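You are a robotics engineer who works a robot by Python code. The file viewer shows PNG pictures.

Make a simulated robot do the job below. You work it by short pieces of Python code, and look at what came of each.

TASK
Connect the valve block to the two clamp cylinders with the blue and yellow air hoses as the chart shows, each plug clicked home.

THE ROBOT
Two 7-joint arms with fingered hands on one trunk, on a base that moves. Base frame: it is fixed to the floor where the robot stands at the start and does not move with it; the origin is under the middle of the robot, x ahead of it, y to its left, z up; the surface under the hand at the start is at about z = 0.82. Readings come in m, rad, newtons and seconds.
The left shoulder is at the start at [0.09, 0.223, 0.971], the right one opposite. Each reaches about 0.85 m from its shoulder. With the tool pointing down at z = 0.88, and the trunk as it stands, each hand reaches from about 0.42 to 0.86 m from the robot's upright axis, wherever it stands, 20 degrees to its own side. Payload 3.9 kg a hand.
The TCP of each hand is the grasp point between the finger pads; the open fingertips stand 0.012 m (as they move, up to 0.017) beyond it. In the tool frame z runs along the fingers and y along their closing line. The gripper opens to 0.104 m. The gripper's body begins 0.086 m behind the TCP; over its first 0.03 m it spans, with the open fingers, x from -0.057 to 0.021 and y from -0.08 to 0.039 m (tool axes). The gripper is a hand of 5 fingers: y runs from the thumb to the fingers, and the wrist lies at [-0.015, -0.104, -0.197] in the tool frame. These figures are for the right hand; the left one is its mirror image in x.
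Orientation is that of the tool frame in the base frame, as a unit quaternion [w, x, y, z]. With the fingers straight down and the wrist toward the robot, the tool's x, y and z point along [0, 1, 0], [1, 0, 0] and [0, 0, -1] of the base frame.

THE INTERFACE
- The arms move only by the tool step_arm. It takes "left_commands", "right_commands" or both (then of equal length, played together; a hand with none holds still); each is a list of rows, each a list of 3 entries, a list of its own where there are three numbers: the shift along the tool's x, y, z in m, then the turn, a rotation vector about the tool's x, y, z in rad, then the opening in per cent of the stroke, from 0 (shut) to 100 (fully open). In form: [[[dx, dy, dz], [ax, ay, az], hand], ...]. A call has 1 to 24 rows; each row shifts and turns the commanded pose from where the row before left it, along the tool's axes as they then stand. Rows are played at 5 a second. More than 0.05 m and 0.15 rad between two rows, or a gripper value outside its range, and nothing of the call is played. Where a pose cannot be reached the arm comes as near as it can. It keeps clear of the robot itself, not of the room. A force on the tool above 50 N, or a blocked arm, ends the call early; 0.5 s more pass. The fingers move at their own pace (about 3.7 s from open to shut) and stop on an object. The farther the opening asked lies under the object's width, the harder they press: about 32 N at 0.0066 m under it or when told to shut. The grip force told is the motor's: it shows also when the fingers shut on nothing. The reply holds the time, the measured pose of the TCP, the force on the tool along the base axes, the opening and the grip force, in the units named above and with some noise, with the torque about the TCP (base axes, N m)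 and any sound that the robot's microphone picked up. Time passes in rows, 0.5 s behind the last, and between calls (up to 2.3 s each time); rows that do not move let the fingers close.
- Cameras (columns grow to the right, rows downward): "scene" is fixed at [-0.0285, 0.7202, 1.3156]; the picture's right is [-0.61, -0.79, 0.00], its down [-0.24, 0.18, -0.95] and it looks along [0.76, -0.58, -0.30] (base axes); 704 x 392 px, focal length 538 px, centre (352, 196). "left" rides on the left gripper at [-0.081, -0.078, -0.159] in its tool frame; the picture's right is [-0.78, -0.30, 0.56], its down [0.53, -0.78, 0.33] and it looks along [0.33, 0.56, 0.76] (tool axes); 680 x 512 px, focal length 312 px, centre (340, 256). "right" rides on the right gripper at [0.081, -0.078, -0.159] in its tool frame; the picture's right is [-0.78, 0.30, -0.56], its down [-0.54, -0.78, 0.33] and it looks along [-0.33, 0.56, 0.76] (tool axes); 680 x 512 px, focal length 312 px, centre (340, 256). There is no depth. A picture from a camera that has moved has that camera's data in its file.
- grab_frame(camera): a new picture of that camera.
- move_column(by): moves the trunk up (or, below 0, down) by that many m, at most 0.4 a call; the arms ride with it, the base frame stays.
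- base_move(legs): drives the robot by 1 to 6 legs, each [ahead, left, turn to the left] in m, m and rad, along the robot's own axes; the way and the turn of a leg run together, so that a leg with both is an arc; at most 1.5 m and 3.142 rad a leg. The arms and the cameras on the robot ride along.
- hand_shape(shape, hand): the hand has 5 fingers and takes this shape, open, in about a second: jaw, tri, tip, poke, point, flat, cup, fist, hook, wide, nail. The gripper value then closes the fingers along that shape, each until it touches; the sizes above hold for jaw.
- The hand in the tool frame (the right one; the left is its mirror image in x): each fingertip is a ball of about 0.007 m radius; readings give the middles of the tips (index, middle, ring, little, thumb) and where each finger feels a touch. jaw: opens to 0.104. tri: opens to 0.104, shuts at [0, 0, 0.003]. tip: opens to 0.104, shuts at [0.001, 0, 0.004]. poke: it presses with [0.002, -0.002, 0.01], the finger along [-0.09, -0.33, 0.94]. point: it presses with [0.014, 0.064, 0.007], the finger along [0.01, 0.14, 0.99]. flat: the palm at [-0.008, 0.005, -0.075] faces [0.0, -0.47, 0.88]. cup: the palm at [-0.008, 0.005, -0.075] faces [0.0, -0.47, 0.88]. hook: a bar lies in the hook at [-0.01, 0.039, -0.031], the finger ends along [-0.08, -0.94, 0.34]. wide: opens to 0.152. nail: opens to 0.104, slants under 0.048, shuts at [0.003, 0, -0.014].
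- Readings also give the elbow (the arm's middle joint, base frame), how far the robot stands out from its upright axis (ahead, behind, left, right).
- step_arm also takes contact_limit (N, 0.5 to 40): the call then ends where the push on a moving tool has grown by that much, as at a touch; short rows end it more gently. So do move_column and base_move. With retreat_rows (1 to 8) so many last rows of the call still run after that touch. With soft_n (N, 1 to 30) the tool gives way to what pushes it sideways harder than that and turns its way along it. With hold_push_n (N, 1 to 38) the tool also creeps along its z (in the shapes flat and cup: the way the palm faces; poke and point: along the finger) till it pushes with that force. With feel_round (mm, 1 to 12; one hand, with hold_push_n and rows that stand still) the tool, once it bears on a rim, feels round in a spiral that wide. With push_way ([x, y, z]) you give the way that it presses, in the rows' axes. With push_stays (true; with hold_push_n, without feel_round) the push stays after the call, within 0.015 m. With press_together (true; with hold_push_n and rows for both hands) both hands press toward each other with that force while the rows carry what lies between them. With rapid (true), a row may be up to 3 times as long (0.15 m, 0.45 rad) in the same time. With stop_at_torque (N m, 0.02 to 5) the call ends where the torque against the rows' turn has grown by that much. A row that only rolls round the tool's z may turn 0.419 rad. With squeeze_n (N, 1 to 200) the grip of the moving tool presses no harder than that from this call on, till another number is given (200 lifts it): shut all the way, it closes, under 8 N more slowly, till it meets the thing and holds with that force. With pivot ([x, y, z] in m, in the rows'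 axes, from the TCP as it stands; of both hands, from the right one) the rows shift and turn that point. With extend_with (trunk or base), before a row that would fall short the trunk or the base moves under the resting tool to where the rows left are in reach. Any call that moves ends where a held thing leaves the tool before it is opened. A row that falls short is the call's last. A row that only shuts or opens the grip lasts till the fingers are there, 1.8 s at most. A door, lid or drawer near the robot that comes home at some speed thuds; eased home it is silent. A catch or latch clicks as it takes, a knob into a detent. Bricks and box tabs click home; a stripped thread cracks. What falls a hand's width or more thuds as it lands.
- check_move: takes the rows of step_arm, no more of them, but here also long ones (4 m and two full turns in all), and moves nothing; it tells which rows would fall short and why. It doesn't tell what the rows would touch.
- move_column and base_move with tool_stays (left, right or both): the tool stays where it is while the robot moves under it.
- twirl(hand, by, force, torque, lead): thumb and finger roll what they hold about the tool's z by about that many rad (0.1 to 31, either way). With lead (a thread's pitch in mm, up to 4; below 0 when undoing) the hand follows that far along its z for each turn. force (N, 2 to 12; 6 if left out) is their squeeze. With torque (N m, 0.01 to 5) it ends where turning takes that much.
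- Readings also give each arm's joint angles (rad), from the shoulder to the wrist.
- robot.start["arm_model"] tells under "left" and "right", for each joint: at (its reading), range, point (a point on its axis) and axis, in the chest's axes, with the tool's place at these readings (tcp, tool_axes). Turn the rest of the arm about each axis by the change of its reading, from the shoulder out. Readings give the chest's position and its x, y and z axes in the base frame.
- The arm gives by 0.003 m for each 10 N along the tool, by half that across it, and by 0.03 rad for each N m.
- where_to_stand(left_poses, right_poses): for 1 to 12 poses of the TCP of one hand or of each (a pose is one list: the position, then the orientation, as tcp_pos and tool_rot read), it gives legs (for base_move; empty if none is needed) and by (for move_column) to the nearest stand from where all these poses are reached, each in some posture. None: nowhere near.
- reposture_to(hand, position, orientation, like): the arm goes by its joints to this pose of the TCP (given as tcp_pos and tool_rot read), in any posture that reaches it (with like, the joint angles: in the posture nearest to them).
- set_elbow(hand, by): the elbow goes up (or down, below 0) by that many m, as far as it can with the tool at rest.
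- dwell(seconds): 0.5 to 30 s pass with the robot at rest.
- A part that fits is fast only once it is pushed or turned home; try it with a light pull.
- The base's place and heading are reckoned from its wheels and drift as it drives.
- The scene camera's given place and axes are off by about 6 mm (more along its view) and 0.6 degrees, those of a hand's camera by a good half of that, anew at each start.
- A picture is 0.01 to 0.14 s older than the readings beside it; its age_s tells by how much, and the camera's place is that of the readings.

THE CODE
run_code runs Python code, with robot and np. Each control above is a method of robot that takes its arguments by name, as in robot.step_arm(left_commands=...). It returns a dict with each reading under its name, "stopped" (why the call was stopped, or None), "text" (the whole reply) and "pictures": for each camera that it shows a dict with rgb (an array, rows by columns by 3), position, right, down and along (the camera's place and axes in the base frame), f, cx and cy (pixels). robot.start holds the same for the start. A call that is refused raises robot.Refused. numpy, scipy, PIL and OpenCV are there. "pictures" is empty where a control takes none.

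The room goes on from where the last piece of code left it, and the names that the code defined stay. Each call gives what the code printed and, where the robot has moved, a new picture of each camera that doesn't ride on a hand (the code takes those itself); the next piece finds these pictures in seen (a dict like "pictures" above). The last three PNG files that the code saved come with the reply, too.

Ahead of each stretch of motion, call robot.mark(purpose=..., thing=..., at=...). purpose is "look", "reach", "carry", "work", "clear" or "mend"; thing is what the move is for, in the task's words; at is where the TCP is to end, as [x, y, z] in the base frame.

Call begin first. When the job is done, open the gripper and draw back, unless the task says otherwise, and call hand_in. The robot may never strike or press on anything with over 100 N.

Request:
begin()

```text
The code runs in /workdir/runs/start0.
time: 0.0
left_tcp_pos: [0.4737, 0.1631, 1.1359]
left_tool_rot: [-0.001, 0.707, 0.707, -0.001]
left_force: [0.5, -0.4, 0.0]
left_ft_torque: [0.0, 0.0, -0.01]
left_width: 0.1037
left_grip_force: 0.2
left_shape: jaw
left_fingertips: [[-0.0053, 0.0579, 0.0033], [0.011, 0.0584, 0.0045], [0.028, 0.0602, 0.0001], [0.0432, 0.0572, -0.0188], [0.0003, -0.0597, 0.0015]]
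left_joint angles: [2.452, 0.62, -1.101, 1.644, 1.56, -2.012, 1.012]
left_elbow: [0.3129, 0.3999, 1.1341]
right_tcp_pos: [0.5594, -0.1853, 1.1767]
right_tool_rot: [-0.001, 0.707, 0.707, -0.001]
right_force: [0.1, -0.6, -0.2]
right_ft_torque: [-0.01, 0.0, 0.01]
right_width: 0.1039
right_grip_force: 0.0
right_shape: jaw
right_fingertips: [[0.0056, 0.0583, 0.0036], [-0.0117, 0.0596, 0.004], [-0.0279, 0.0595, 0.0003], [-0.0436, 0.0568, -0.0192], [-0.0005, -0.0594, 0.002]]
right_joint angles: [2.429, 0.466, -1.058, 1.19, -1.827, 1.986, -2.489]
right_elbow: [0.3358, -0.3533, 1.1434]
trunk travel left (down, up): [-0.107, 0.284]
robot x, y, heading: [0.0012, 0.0006, 0.0]
stands out: [0.637, 0.444, 0.477, 0.434]
chest position: [0.0549, -0.0, 0.9821]
chest axes: [[0.9589, 0.0, -0.2838], [0.0, 1.0, -0.0001], [0.2838, 0.0001, 0.9589]]
at 0 s; pictures: scene
```

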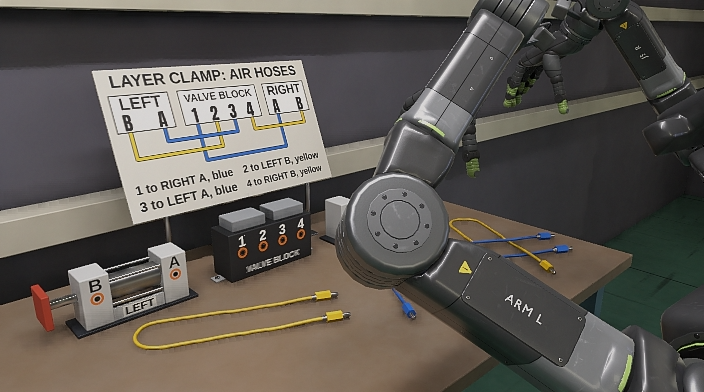

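```python
from PIL import Image
import json
print({k:(v if k not in('pictures','text') else '..') for k,v in robot.start.items()})
P={}
for c in ['scene','left','right']:
    r=robot.grab_frame(camera=c)
    p=r['pictures'][c]; P[c]=p
    print(c,{k:v for k,v in p.items() if k!='rgb'})
    im=Image.fromarray(p['rgb']); im=im.resize((im.width*2,im.height*2),Image.LANCZOS); im.save(c+'.png')
```

```text
{'stopped': None, 'text': '..', 'time': 0.0, 'left_tcp_pos': [0.4737, 0.1631, 1.1359], 'left_tool_rot': [-0.001, 0.707, 0.707, -0.001], 'left_force': [0.5, -0.4, 0.0], 'left_ft_torque': [0.0, 0.0, -0.01], 'left_width': 0.1037, 'left_grip_force': 0.2, 'left_shape': 'jaw', 'left_fingertips': [[-0.0053, 0.0579, 0.0033], [0.011, 0.0584, 0.0045], [0.028, 0.0602, 0.0001], [0.0432, 0.0572, -0.0188], [0.0003, -0.0597, 0.0015]], 'left_joint angles': [2.452, 0.62, -1.101, 1.644, 1.56, -2.012, 1.012], 'left_elbow': [0.3129, 0.3999, 1.1341], 'right_tcp_pos': [0.5594, -0.1853, 1.1767], 'right_tool_rot': [-0.001, 0.707, 0.707, -0.001], 'right_force': [0.1, -0.6, -0.2], 'right_ft_torque': [-0.01, 0.0, 0.01], 'right_width': 0.1039, 'right_grip_force': 0.0, 'right_shape': 'jaw', 'right_fingertips': [[0.0056, 0.0583, 0.0036], [-0.0117, 0.0596, 0.004], [-0.0279, 0.0595, 0.0003], [-0.0436, 0.0568, -0.0192], [-0.0005, -0.0594, 0.002]], 'right_joint angles': [2.429, 0.466, -1.058, 1.19, -1.827, 1.986, -2.489], 'right_elbow': [0.3358, -0.3533, 1.1434], 'trunk travel left (down, up)': [-0.107, 0.284], 'robot x, y, heading': [0.0012, 0.0006, 0.0], 'stands out': [0.637, 0.444, 0.477, 0.434], 'chest position': [0.0549, -0.0, 0.9821], 'chest axes': [[0.9589, 0.0, -0.2838], [0.0, 1.0, -0.0001], [0.2838, 0.0001, 0.9589]], 'pictures': '..', 'arm_model': {'left': {'at': [2.45254, 0.61889, -1.10113, 1.6434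, 1.55945, -2.01289, 1.01229], 'range': [[-1.15192, 2.96706], [-0.40143, 2.56563], [-2.56563, 2.56563], [0.03491, 2.51327], [-2.86234, 2.86234], [-2.00713, 2.00713], [-3.00197, 3.00197]], 'point': [[0.0371, 0.1535, 0.0001], [0.0371, 0.223, 0.0001], [0.0878, 0.28, 0.062], [0.2057, 0.3985, 0.2203], [0.2102, 0.3348, 0.2957], [0.1979, 0.1772, 0.4272], [0.2422, 0.1772, 0.3946]], 'axis': [[0.0, -1.0, -0.0001], [-0.7737, -0.0001, 0.6336], [-0.516, -0.5801, -0.6302], [0.8563, -0.3687, -0.3618], [0.0599, 0.7666, -0.6394], [-0.5033, -0.53, -0.6825], [-0.8048, -0.0001, 0.5936]], 'slides': [False, False, False, False, False, False, False], 'tcp': [0.3543, 0.1622, 0.268], 'tool_axes': [[-0.0001, 1.0, 0.0001], [0.9584, 0.0, 0.2855], [0.2855, 0.0001, -0.9584]]}, 'right': {'at': [2.4288, 0.46513, -1.05715, 1.18962, -1.82771, 1.98618, -2.48901], 'range': [[-1.15192, 2.96706], [-0.40143, 2.56563], [-2.56563, 2.56563], [0.03491, 2.51327], [-2.86234, 2.86234], [-2.00713, 2.00713], [-3.00197, 3.00197]], 'point': [[0.0371, -0.1536, 0.0], [0.0371, -0.2231, 0.0], [0.0944, -0.2672, 0.0667], [0.2256, -0.3545, 0.2344], [0.2477, -0.3149, 0.3222], [0.2697, -0.2006, 0.4917], [0.314, -0.2006, 0.4591]], 'axis': [[0.0, -1.0, -0.0001], [0.7584, 0.0001, -0.6518], [0.5825, -0.4486, 0.6778], [-0.8042, -0.4392, 0.4005], [0.1072, 0.5557, 0.8245], [-0.3611, 0.7944, -0.4885], [0.8043, 0.0002, -0.5942]], 'slides': [False, False, False, False, False, False, False], 'tcp': [0.426, -0.1856, 0.3324], 'tool_axes': [[-0.0003, 1.0, 0.0], [0.9586, 0.0003, 0.2848], [0.2848, 0.0001, -0.9586]]}}}
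scene {'position': array([-0.0285,  0.7202,  1.3156]), 'right': array([-0.6087, -0.7934,  0.    ]), 'down': array([-0.241 ,  0.1849, -0.9528]), 'along': array([ 0.7559, -0.58  , -0.3038]), 'f': 538.5, 'cx': 352.0, 'cy': 196.0, 'age_s': 0.04}
left {'position': array([0.3947, 0.0814, 1.2949]), 'right': array([-0.2967, -0.7764, -0.556 ]), 'down': array([-0.7772,  0.5347, -0.3318]), 'along': array([ 0.5549,  0.3337, -0.7621]), 'f': 311.6, 'cx': 340.0, 'cy': 256.0, 'age_s': 0.043}
right {'position': array([ 0.4815, -0.1039,  1.3355]), 'right': array([ 0.296 , -0.7766,  0.5561]), 'down': array([-0.7776, -0.5341, -0.3319]), 'along': array([ 0.5547, -0.3342, -0.762 ]), 'f': 311.6, 'cx': 340.0, 'cy': 256.0, 'age_s': 0.04}
at 0 s; pictures: scene.png, left.png, right.png
```

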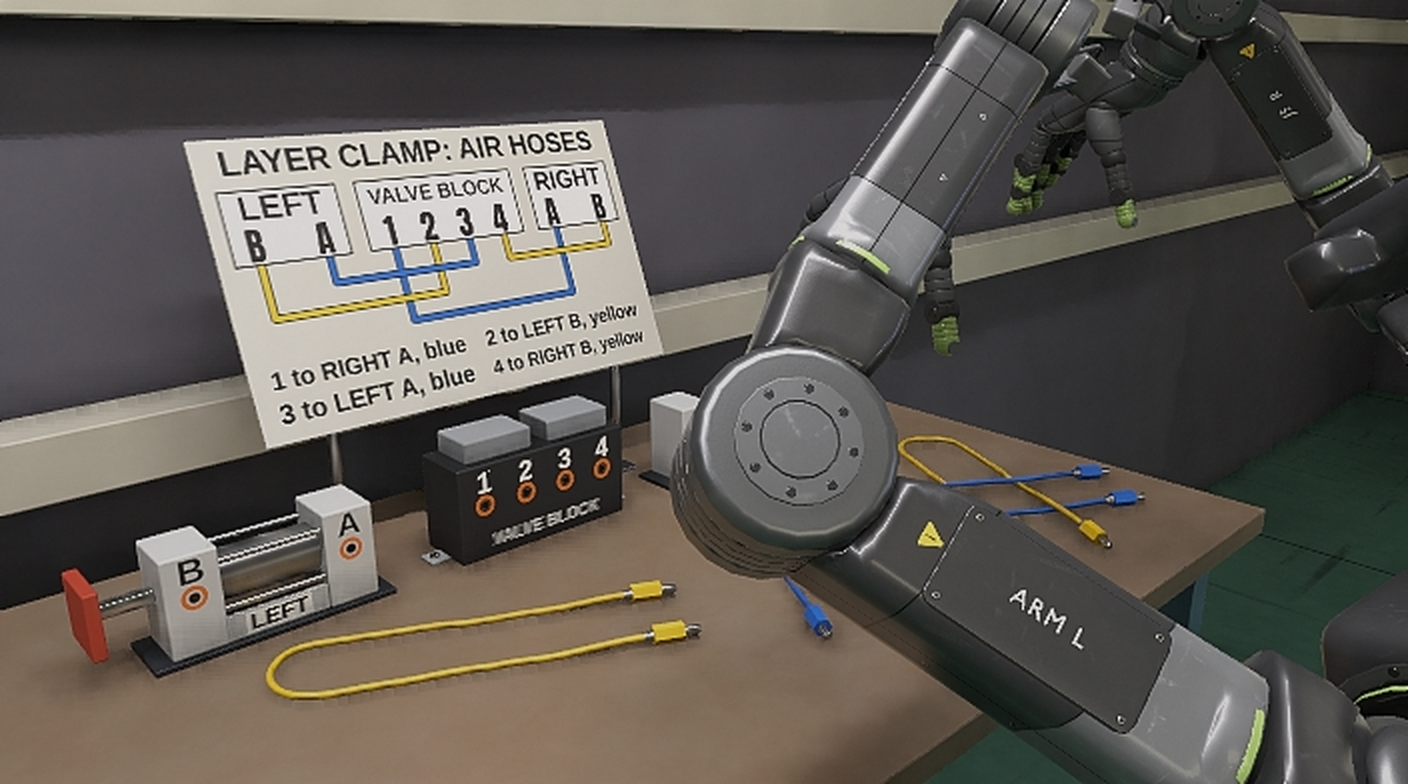

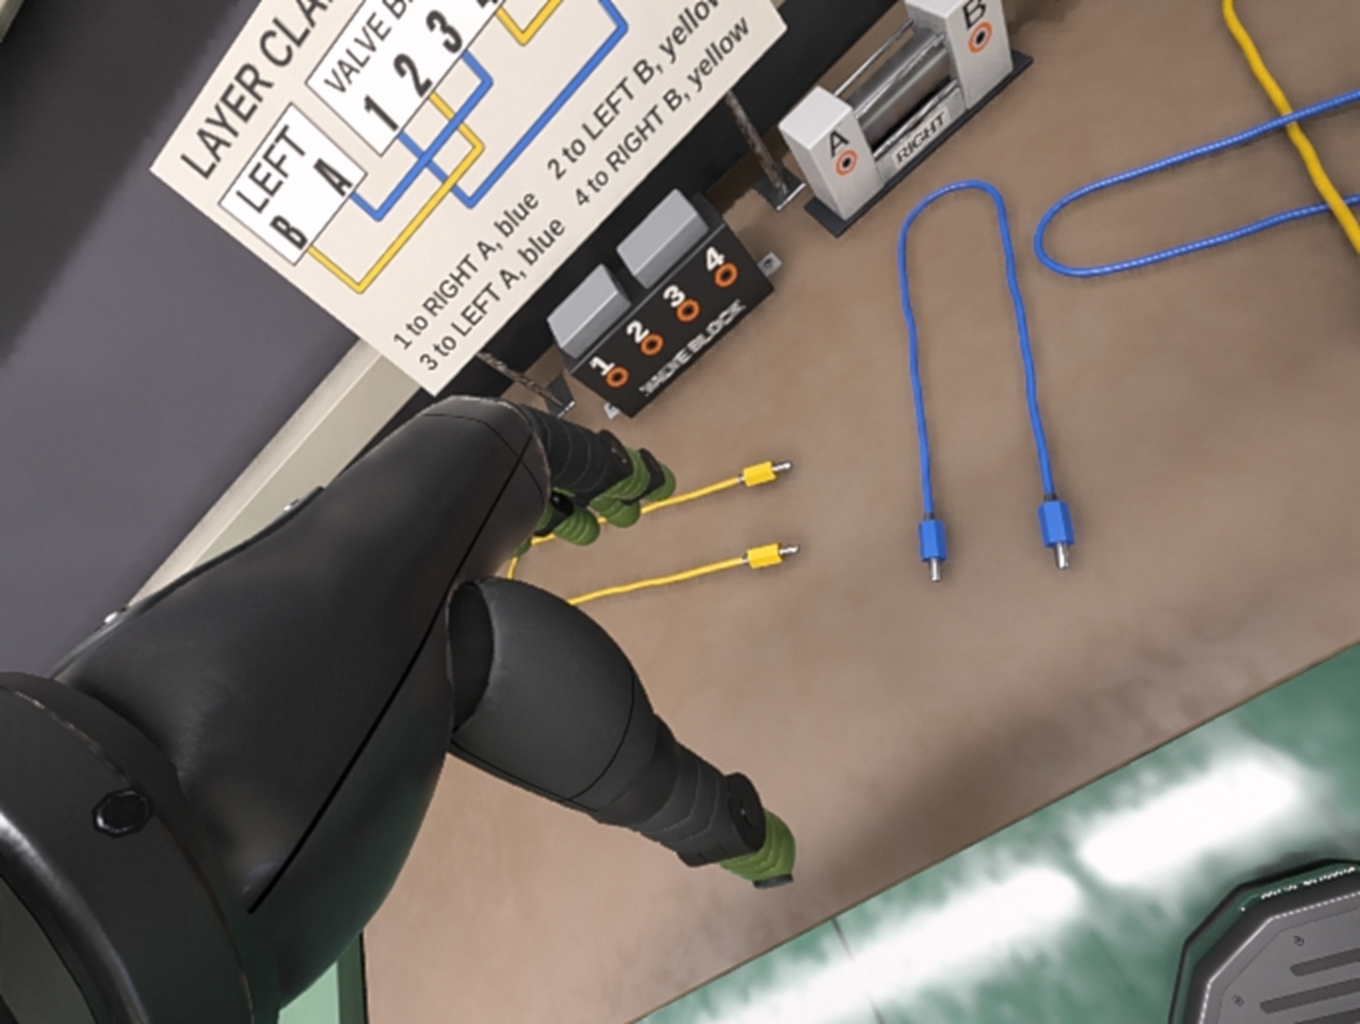

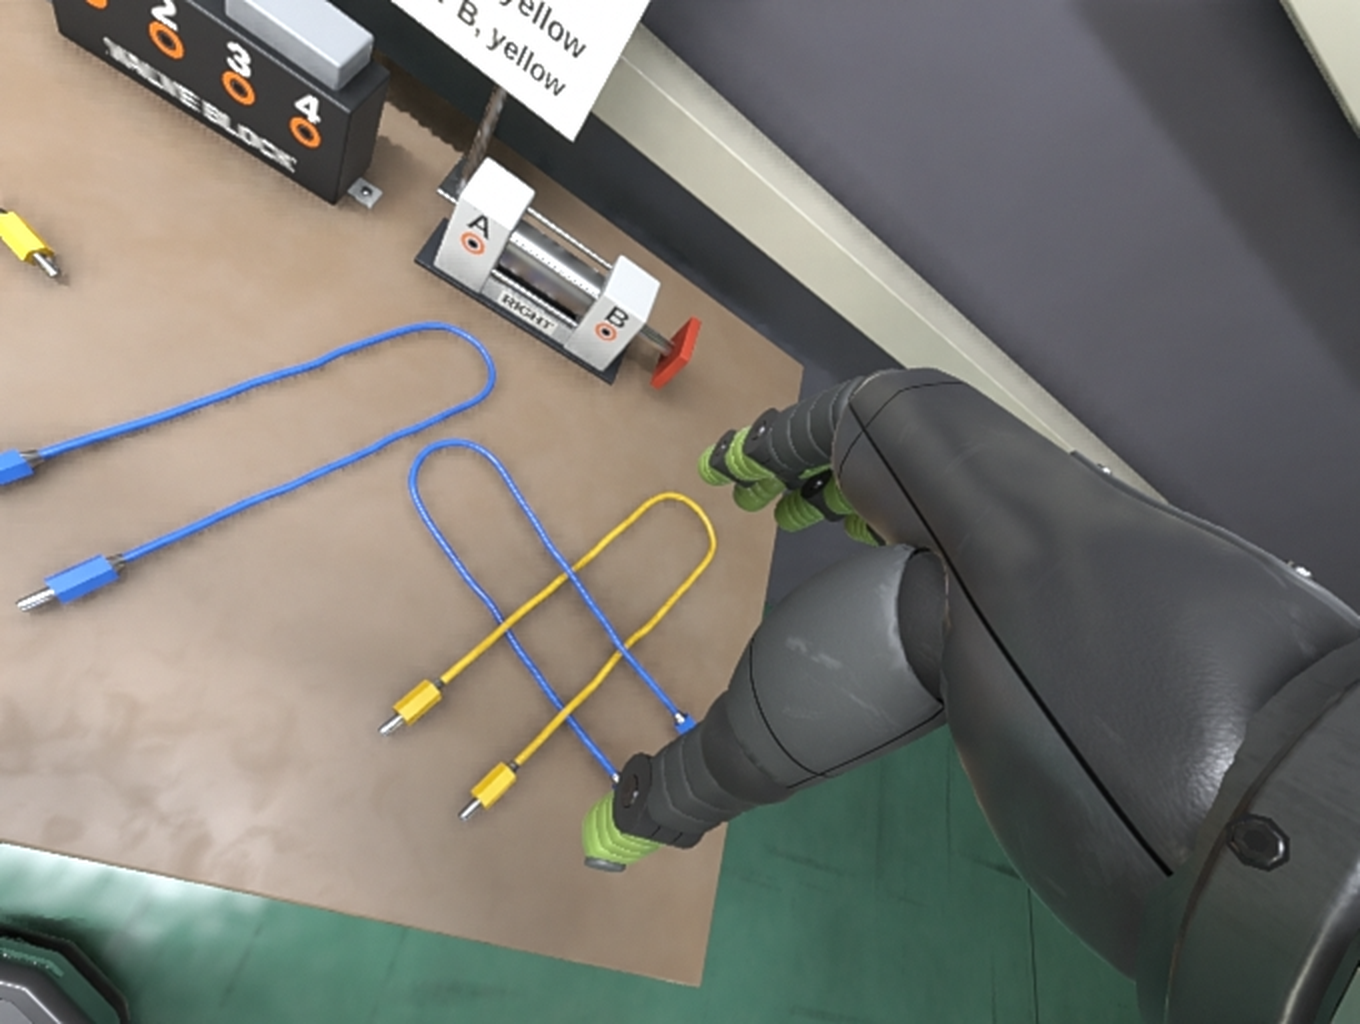

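```python
import cv2
from PIL import ImageDraw
from scipy.spatial.transform import Rotation as Rot
def ray(p,u,v):
    d=p['along']+p['right']*(u-p['cx'])/p['f']+p['down']*(v-p['cy'])/p['f']
    return np.array(p['position']),d/np.linalg.norm(d)
def onz(p,u,v,z):
    o,d=ray(p,u,v); return o+d*(z-o[2])/d[2]
def proj(p,X):
    d=np.array(X)-p['position']; z=d@p['along']
    return np.array([p['cx']+p['f']*(d@p['right'])/z,p['cy']+p['f']*(d@p['down'])/z])
def tri(obs):
    A=np.zeros((3,3));b=np.zeros(3)
    for p,u,v in obs:
        o,d=ray(p,u,v);M=np.eye(3)-np.outer(d,d);A+=M;b+=M@o
    X=np.linalg.solve(A,b)
    return X,[np.round(proj(p,X)-[u,v],1) for p,u,v in obs]
def crop(p,x0,y0,x1,y1,s,name,pts=(),step=10):
    # pixel coordinate convention: pixel index i covers [i,i+1)
    im=Image.fromarray(p['rgb']).crop((x0,y0,x1,y1)).resize(((x1-x0)*s,(y1-y0)*s),Image.BICUBIC)
    d=ImageDraw.Draw(im)
    for x in range((x0//step+1)*step,x1,step):
        d.line([((x-x0)*s,0),((x-x0)*s,6)],fill=(255,255,255)); d.text(((x-x0)*s+2,6),str(x),fill=(0,255,255))
    for y in range((y0//step+1)*step,y1,step):
        d.line([(0,(y-y0)*s),(6,(y-y0)*s)],fill=(255,255,255)); d.text((8,(y-y0)*s-5),str(y),fill=(0,255,255))
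    for q in pts:
        if len(q)==3: q=proj(p,q)
        x,y=(q[0]-x0)*s,(q[1]-y0)*s
        d.line([(x-5,y),(x+5,y)],fill=(255,0,255)); d.line([(x,y-5),(x,y+5)],fill=(255,0,255))
    im.save(name)
crop(P['left'],280,0,540,220,5,'a.png')
crop(P['right'],20,0,360,200,4,'b.png',step=20)
crop(P['scene'],20,180,380,370,4,'c.png',step=20)
```

```text
at 0 s; pictures: a.png, b.png, c.png
```

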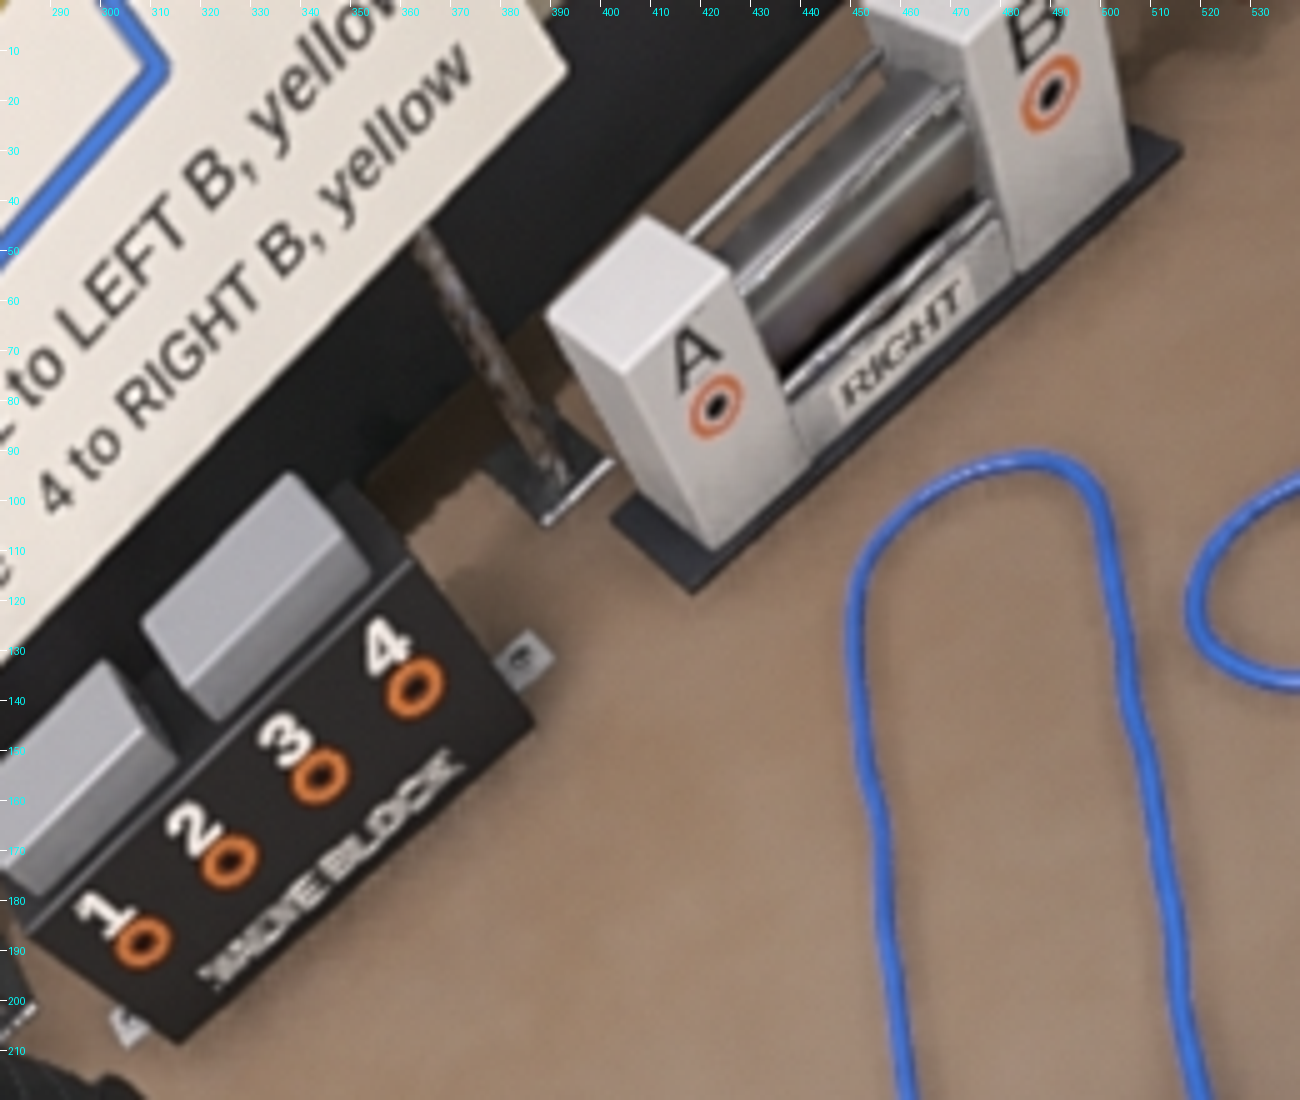

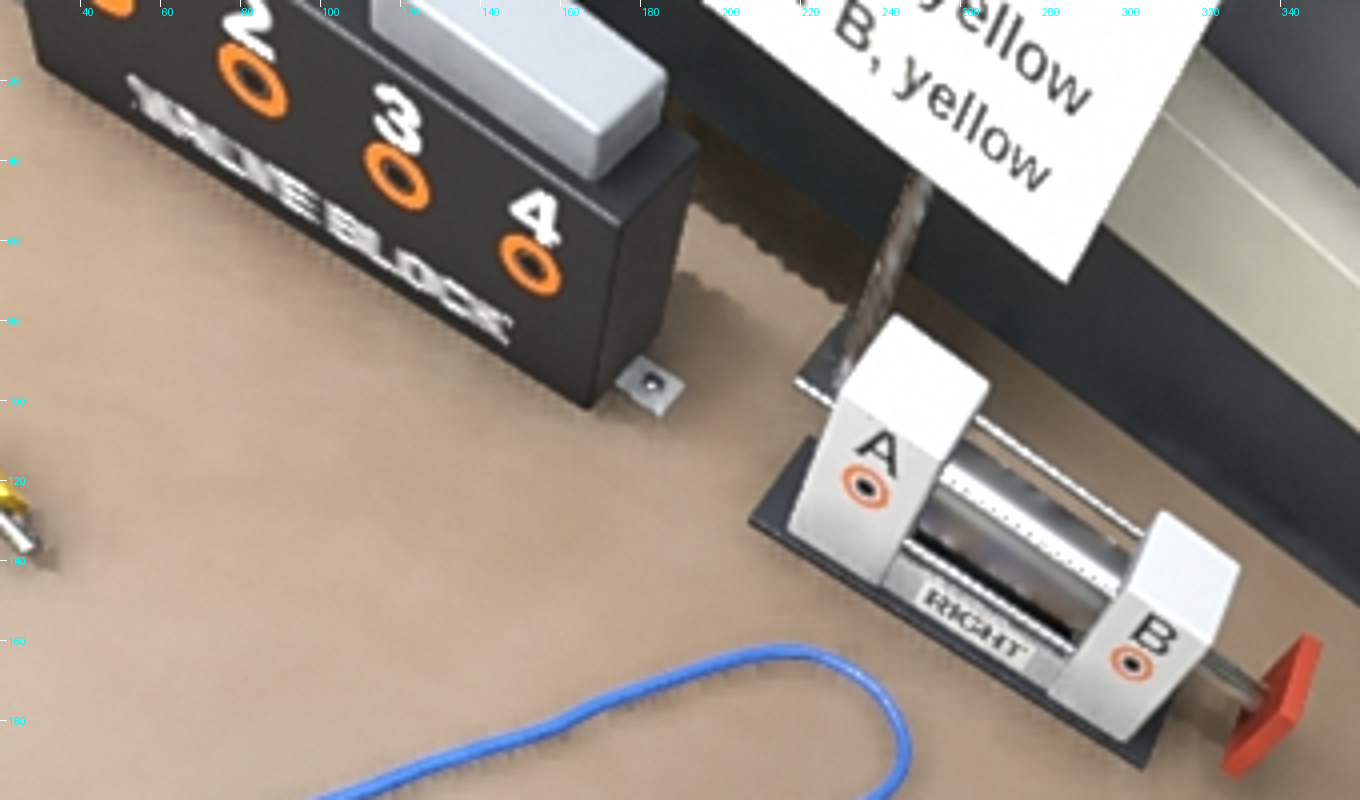

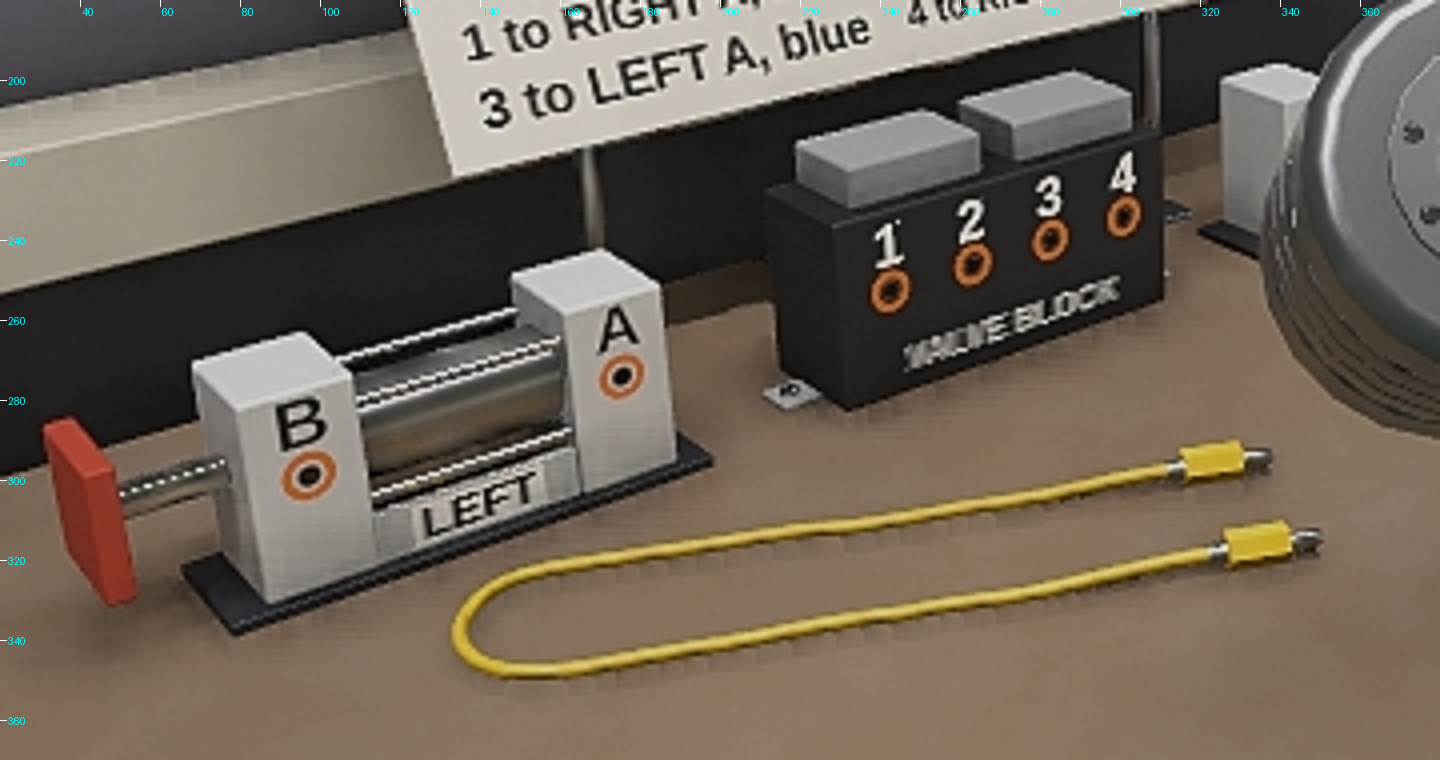

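```python
L0,R0,S0=P['left'],P['right'],P['scene']
fl=lambda x,y:(L0,280+x/5,y/5)
fr=lambda x,y:(R0,20+x/4,y/4)
fs=lambda x,y:(S0,20+x/4,180+y/4)
obs={'1':[fl(142,941),fs(890,291)],
'2':[fl(229,861),fr(253,80),fs(972,265)],
'3':[fl(320,776),fr(397,176),fs(1050,240)],
'4':[fl(415,687),fr(530,264),fs(1123,216)],
'RA':[fl(716,406),fr(865,486)],
'RB':[fl(1050,93),fr(1132,663)],
'vb_bl':[fl(179,1045),fr(41,66),fs(848,410)],
'vb_br':[fl(535,721),fr(590,410),fs(1164,298)],
'vb_tr':[fl(409,560),fr(619,222),fs(1160,130)],
'Rbase_l':[fl(692,595),fr(750,522)],
'Rbase_r':[fl(1184,152),fr(1143,768)],
'RA_tl':[fl(621,374),fr(838,392)],
'RA_tlb':[fl(546,316),fr(897,314),fs(1220,79)],
}
for k,o in obs.items():
    X,e=tri(o);print(k,X.round(4),e)
    if len(o)==3: print('   LR',tri(o[:2])[0].round(4))
crop(P['left'],350,210,560,310,6,'a.png')
crop(P['right'],170,200,380,430,5,'b.png',step=20)
crop(P['scene'],370,200,620,340,5,'c.png',step=20)
```

```text
1 [0.9048 0.2821 0.8705] [array([-1.4, -0.8]), array([1. , 1.4])]
2 [0.9095 0.2329 0.8717] [array([-2.4, -0.7]), array([0.9, 2.3]), array([0.9, 0.8])]
   LR [0.9041 0.2299 0.8753]
3 [0.9153 0.1822 0.8711] [array([-2.6, -0.6]), array([0.9, 2.2]), array([1. , 0.8])]
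   LR [0.9084 0.179  0.876 ]
4 [0.9214 0.1314 0.8706] [array([-2.9, -0.5]), array([0.9, 2. ]), array([1.2, 0.9])]
   LR [0.9127 0.1283 0.8768]
RA [ 0.9277 -0.0178  0.8766] [array([-2. , -1.3]), array([-0.4,  2.6])]
RB [ 0.9443 -0.1603  0.8748] [array([-2.3, -1.3]), array([-0.5,  2.3])]
vb_bl [0.9013 0.3109 0.8142] [array([-2.2, -1. ]), array([0.5, 1.8]), array([1.1, 1.2])]
   LR [0.8986 0.309  0.815 ]
vb_br [0.9275 0.1016 0.8105] [array([-2.7, -0.8]), array([0.5, 1.5]), array([1.3, 1. ])]
   LR [0.921  0.0994 0.8151]
vb_tr [0.9265 0.1035 0.9144] [array([-2.5, -0.8]), array([0.5, 2.3]), array([0.7, 0.6])]
   LR [0.921  0.1018 0.9178]
Rbase_l [0.9243 0.0212 0.8132] [array([-1.8, -1.1]), array([-0.3,  2.4])]
Rbase_r [ 0.9454 -0.2013  0.8151] [array([-2.4, -1.2]), array([-0.4,  2.3])]
RA_tl [0.9238 0.0063 0.9165] [array([-1.7, -1.1]), array([-0.3,  2.3])]
RA_tlb [0.9981 0.0127 0.9076] [array([-3.2, -0.8]), array([0.4, 2.6]), array([0.9, 0.6])]
   LR [0.9888 0.0116 0.9133]
at 0 s; pictures: a.png, b.png, c.png
```

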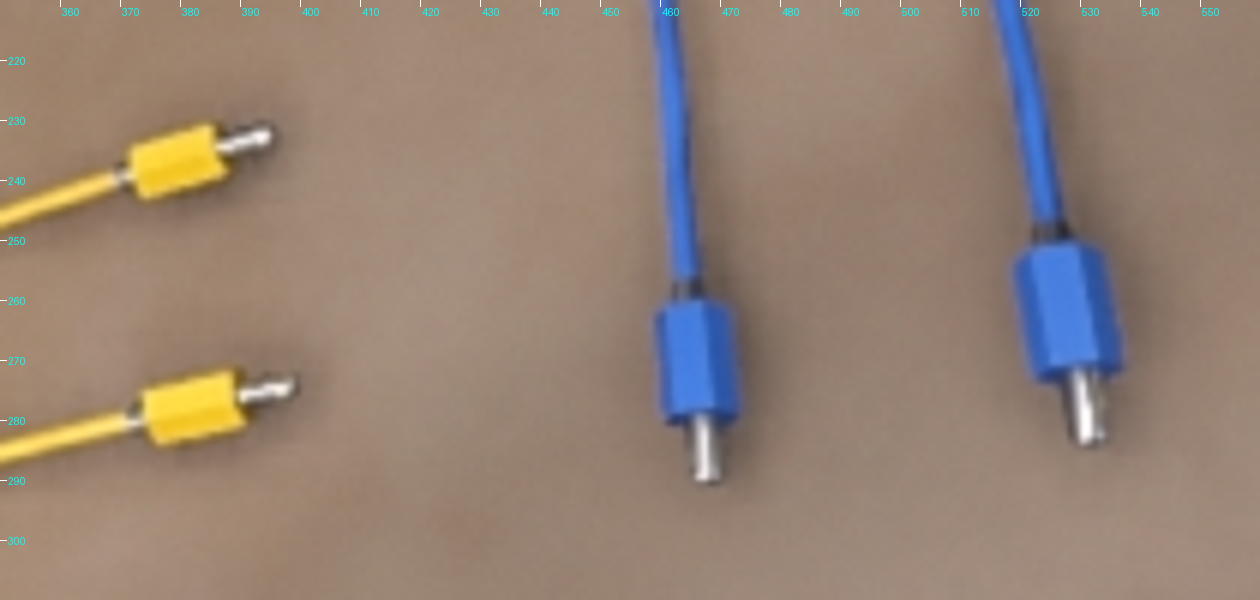

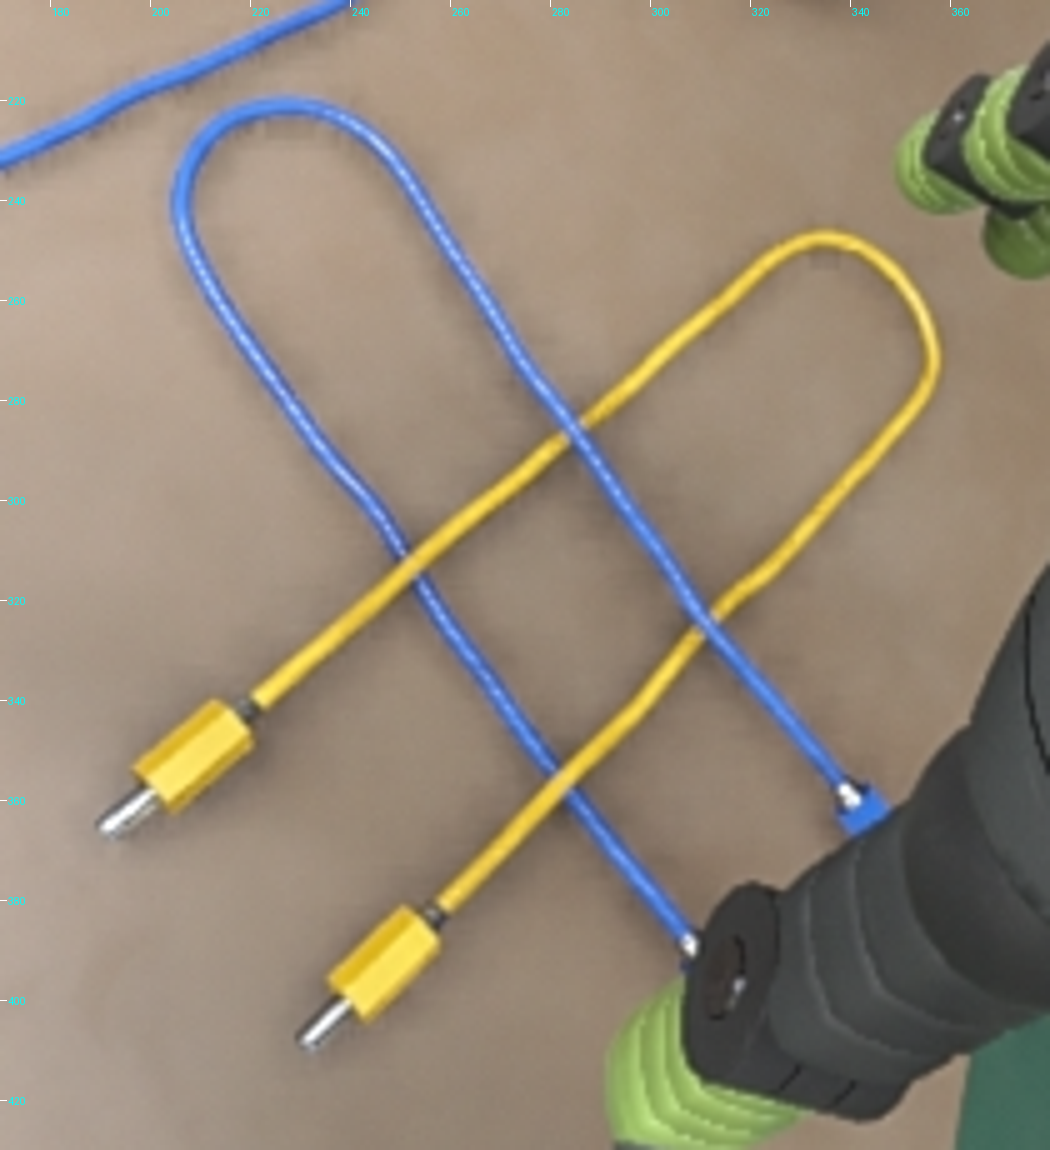

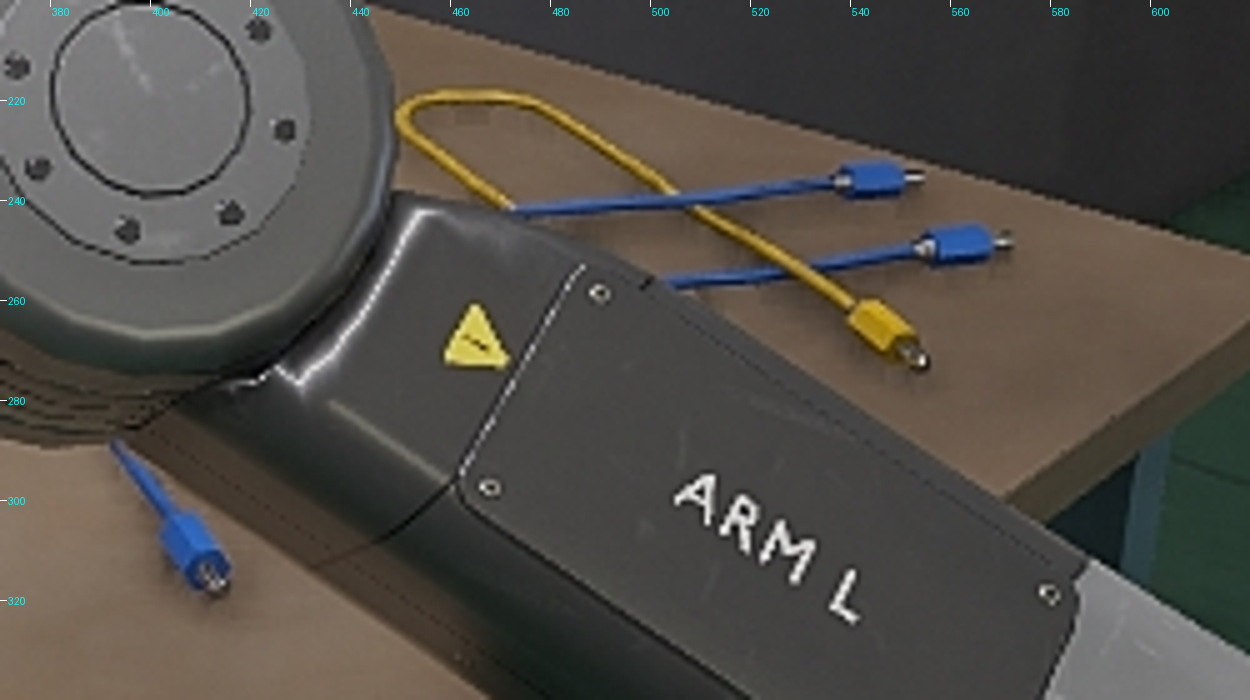

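```python
def topdown(p,z,x0=0.35,x1=1.1,y0=-0.6,y1=0.8,res=0.001,grid=0.1):
    xs=np.arange(x1,x0,-res); ys=np.arange(y1,y0,-res)
    X,Y=np.meshgrid(xs,ys,indexing='ij')
    D=np.stack([X,Y,np.full_like(X,z)],-1)-p['position']
    Z=D@p['along']
    U=p['cx']+p['f']*(D@p['right'])/Z-0.5; V=p['cy']+p['f']*(D@p['down'])/Z-0.5
    U[Z<0.01]=-10
    im=cv2.remap(p['rgb'],U.astype('f4'),V.astype('f4'),cv2.INTER_CUBIC)
    im=Image.fromarray(im); d=ImageDraw.Draw(im,'RGBA')
    for x in np.arange(np.ceil(x0/grid)*grid,x1,grid):
        r=(x1-x)/res; d.line([(0,r),(im.width,r)],fill=(255,255,255,70)); d.text((2,r),'%.2f'%x,fill=(0,255,255))
    for y in np.arange(np.ceil(y0/grid)*grid,y1,grid):
        c=(y1-y)/res; d.line([(c,0),(c,im.height)],fill=(255,255,255,70)); d.text((c,2),'%.2f'%y,fill=(0,255,255))
    return im
topdown(L0,0.823).save('a.png');topdown(R0,0.823).save('b.png');topdown(S0,0.823).save('c.png')
```

```text
at 0 s; pictures: a.png, b.png, c.png
```

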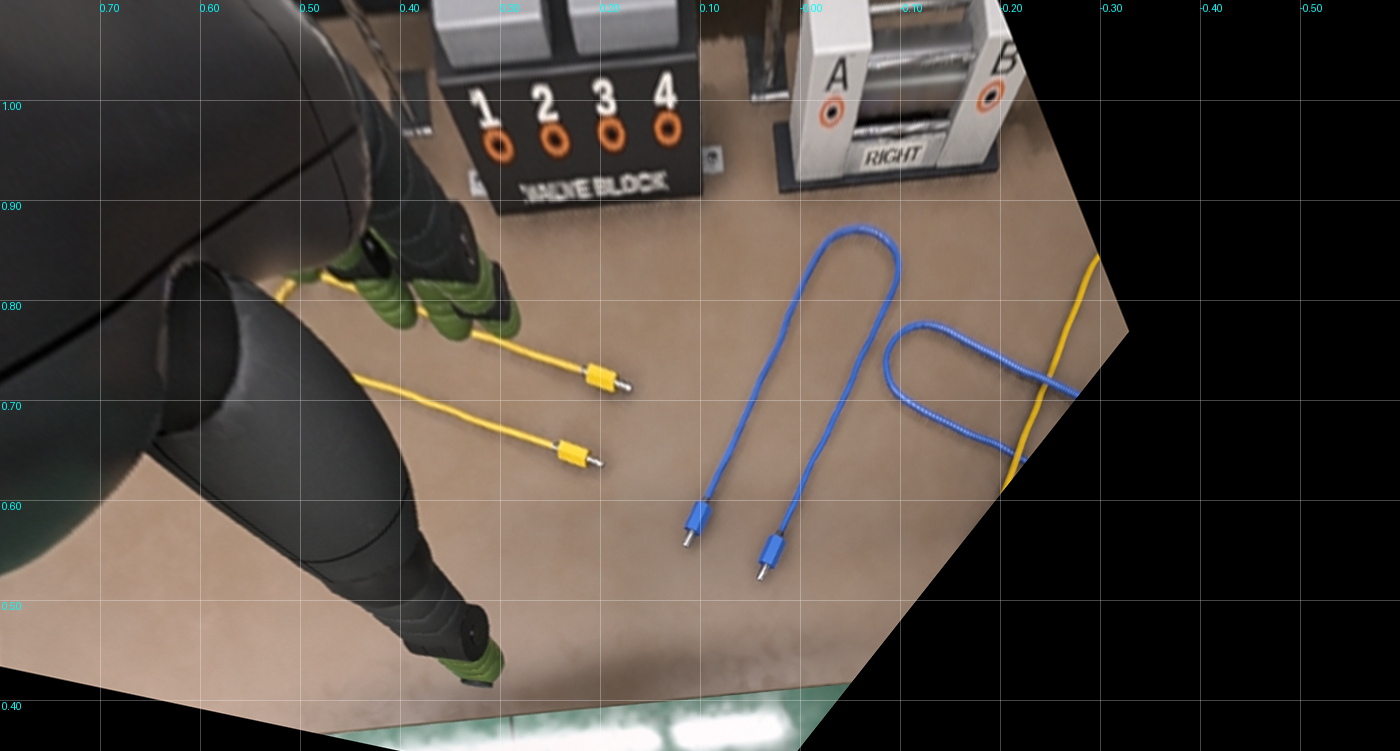

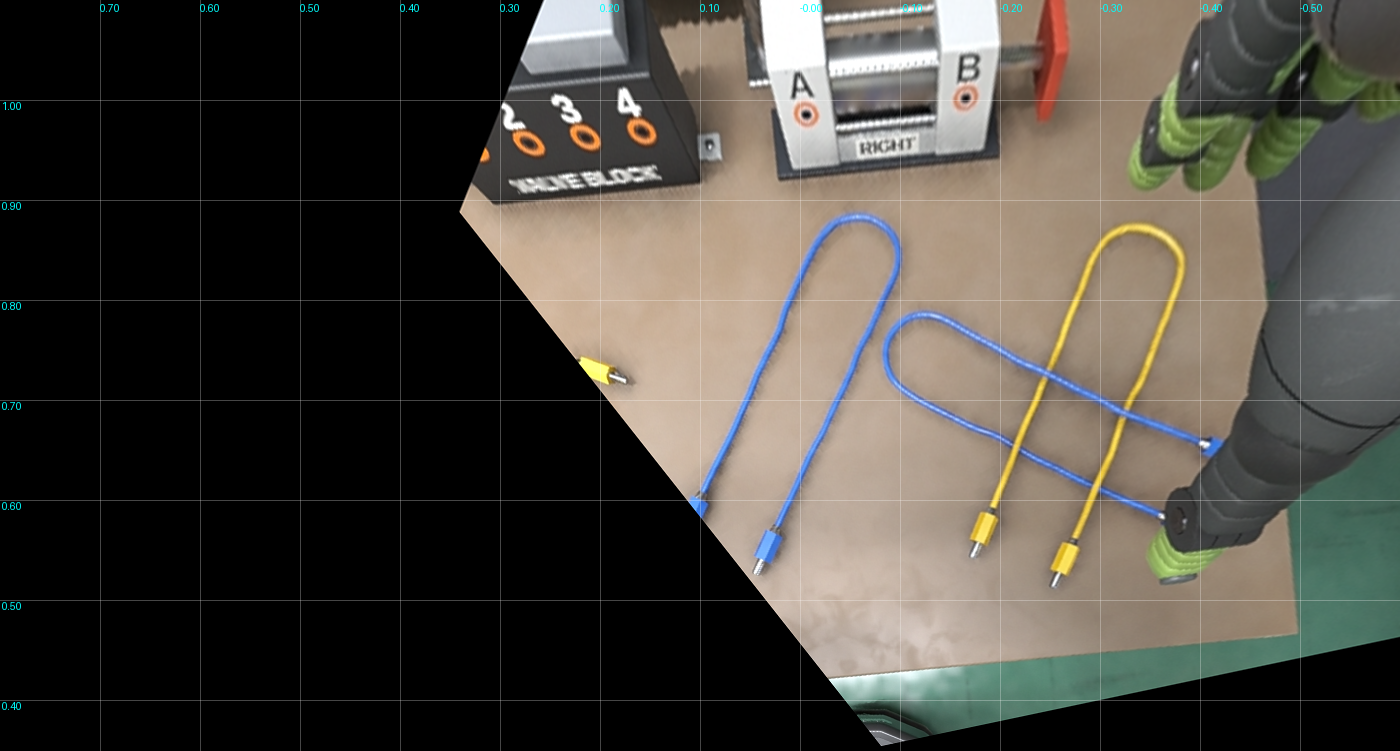

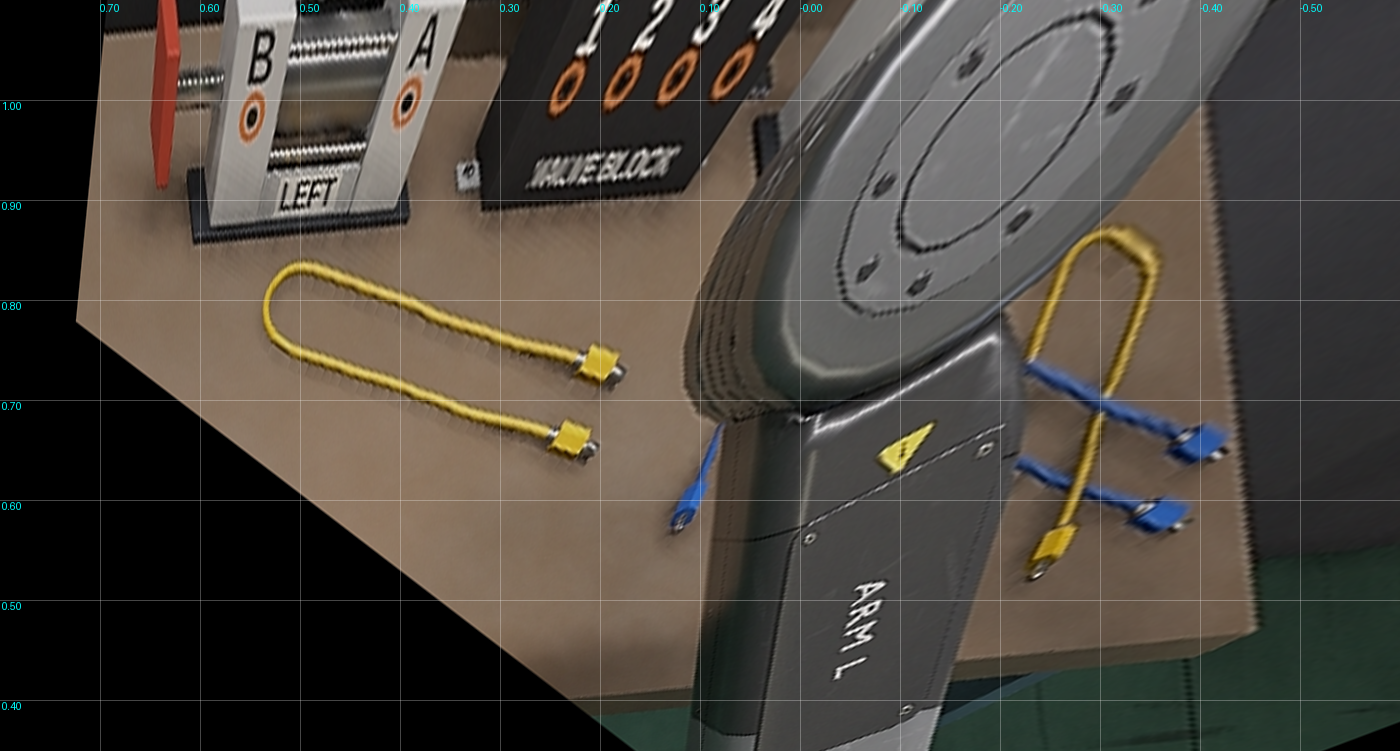

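```python
h=lambda p,x,y:(p,x/2,y/2)
for k,o in {'chart_bl':[h(L0,435,396),h(S0,267,448)],'chart_br':[h(L0,787,28),h(S0,663,353),h(R0,574,141)],'chart_tl':[h(L0,151,169),h(S0,184,142)]}.items():
    print(k,tri(o))
print('base front',[onz(L0,1250/2,880/2,z).round(3) for z in (0.1,0.2,0.3)],[onz(L0,1180/2,945/2,z).round(3) for z in (0.1,0.2,0.3)])
print('base front R',[onz(R0,50/2,925/2,z).round(3) for z in (0.1,0.2,0.3)],[onz(R0,125/2,1000/2,z).round(3) for z in (0.1,0.2,0.3)])
def Rtool(hand,yaw,tilt,roll=0.):
    # plug axis horizontal at yaw (deg), fingers lean toward the plug tip by tilt, roll about plug axis
    y,t=np.radians(yaw),np.radians(tilt)
    a=np.array([np.cos(y),np.sin(y),0]);up=np.array([0,0,1.])
    z=a*np.sin(t)-up*np.cos(t); x=a*np.cos(t)+up*np.sin(t)
    if hand=='left': x=-x
    R=np.stack([x,np.cross(z,x),z],1)
    return Rot.from_rotvec(a*np.radians(roll)).as_matrix()@R
def q_of(R):
    q=Rot.from_matrix(R).as_quat(); return [float(q[3]),float(q[0]),float(q[1]),float(q[2])]
def R_of(q): return Rot.from_quat([q[1],q[2],q[3],q[0]]).as_matrix()
def pose(p,R): return [float(v) for v in p]+q_of(R)
lp=[pose([0.725,0.2,0.83],Rtool('left',-108,15)),pose([0.65,0.228,0.83],Rtool('left',-108,15)),pose([0.865,0.57,0.875],Rtool('left',5,15)),pose([0.895,0.23,0.875],Rtool('left',5,15))]
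rp=[pose([0.585,0.103,0.83],Rtool('right',158,15)),pose([0.55,0.03,0.83],Rtool('right',158,15)),pose([0.9,0.18,0.875],Rtool('right',5,15)),pose([0.88,0.43,0.875],Rtool('right',5,15))]
for kw in [dict(left_poses=lp),dict(right_poses=rp),dict(left_poses=lp,right_poses=rp)]:
    try: print(robot.where_to_stand(**kw)['text'])
    except Exception as e: print('ERR',e)
lp2=[pose([0.65,-0.42,0.83],Rtool('left',-112,15)),pose([0.575,-0.385,0.83],Rtool('left',-112,15)),pose([0.89,0.28,0.875],Rtool('left',5,15)),pose([0.915,-0.02,0.875],Rtool('left',5,15))]
rp2=[pose([0.573,-0.185,0.83],Rtool('right',160,15)),pose([0.543,-0.265,0.83],Rtool('right',160,15)),pose([0.9,0.13,0.875],Rtool('right',5,15)),pose([0.93,-0.16,0.875],Rtool('right',5,15))]
rp3=[pose([0.65,-0.42,0.83],Rtool('right',-112,15)),pose([0.575,-0.385,0.83],Rtool('right',-112,15))]
for kw in [dict(left_poses=lp2),dict(right_poses=rp2),dict(left_poses=lp2,right_poses=rp2),dict(right_poses=rp3)]:
    try: print(robot.where_to_stand(**kw)['text'])
    except Exception as e: print('ERR',e)
```

```text
chart_bl (array([0.97797522, 0.46681044, 0.95368703]), [array([-1.1, -0.6]), array([0.7, 1.3])])
chart_br (array([ 1.04403915, -0.03952335,  0.94813476]), [array([-3.4, -0.3]), array([0.7, 0.2]), array([0.4, 2.9])])
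chart_tl (array([1.09358564, 0.47684213, 1.23288746]), [array([0.8, 0.5]), array([-0.1, -0.6])])
base front [array([0.252, 0.032, 0.1  ]), array([0.264, 0.036, 0.2  ]), array([0.276, 0.04 , 0.3  ])] [array([0.209, 0.15 , 0.1  ]), array([0.225, 0.144, 0.2  ]), array([0.24 , 0.138, 0.3  ])]
base front R [array([ 0.274, -0.026,  0.1  ]), array([ 0.29 , -0.033,  0.2  ]), array([ 0.307, -0.039,  0.3  ])] [array([ 0.223, -0.153,  0.1  ]), array([ 0.244, -0.149,  0.2  ]), array([ 0.265, -0.145,  0.3  ])]
legs: [[0.225, 0.0, 0.0], [0.0, 0.0, -0.262]]
by: 0.0
legs: [[0.225, 0.45, 0.0], [0.0, 0.0, 0.262]]
by: 0.0
legs: None
by: None
legs: [[0.225, -0.075, 0.0], [0.0, 0.0, -0.524]]
by: 0.0
legs: [[0.225, 0.225, 0.0], [0.0, 0.0, 0.262]]
by: 0.0
legs: None
by: None
legs: [[0.225, 0.0, 0.0]]
by: 0.0
at 0 s; pictures: scene
```

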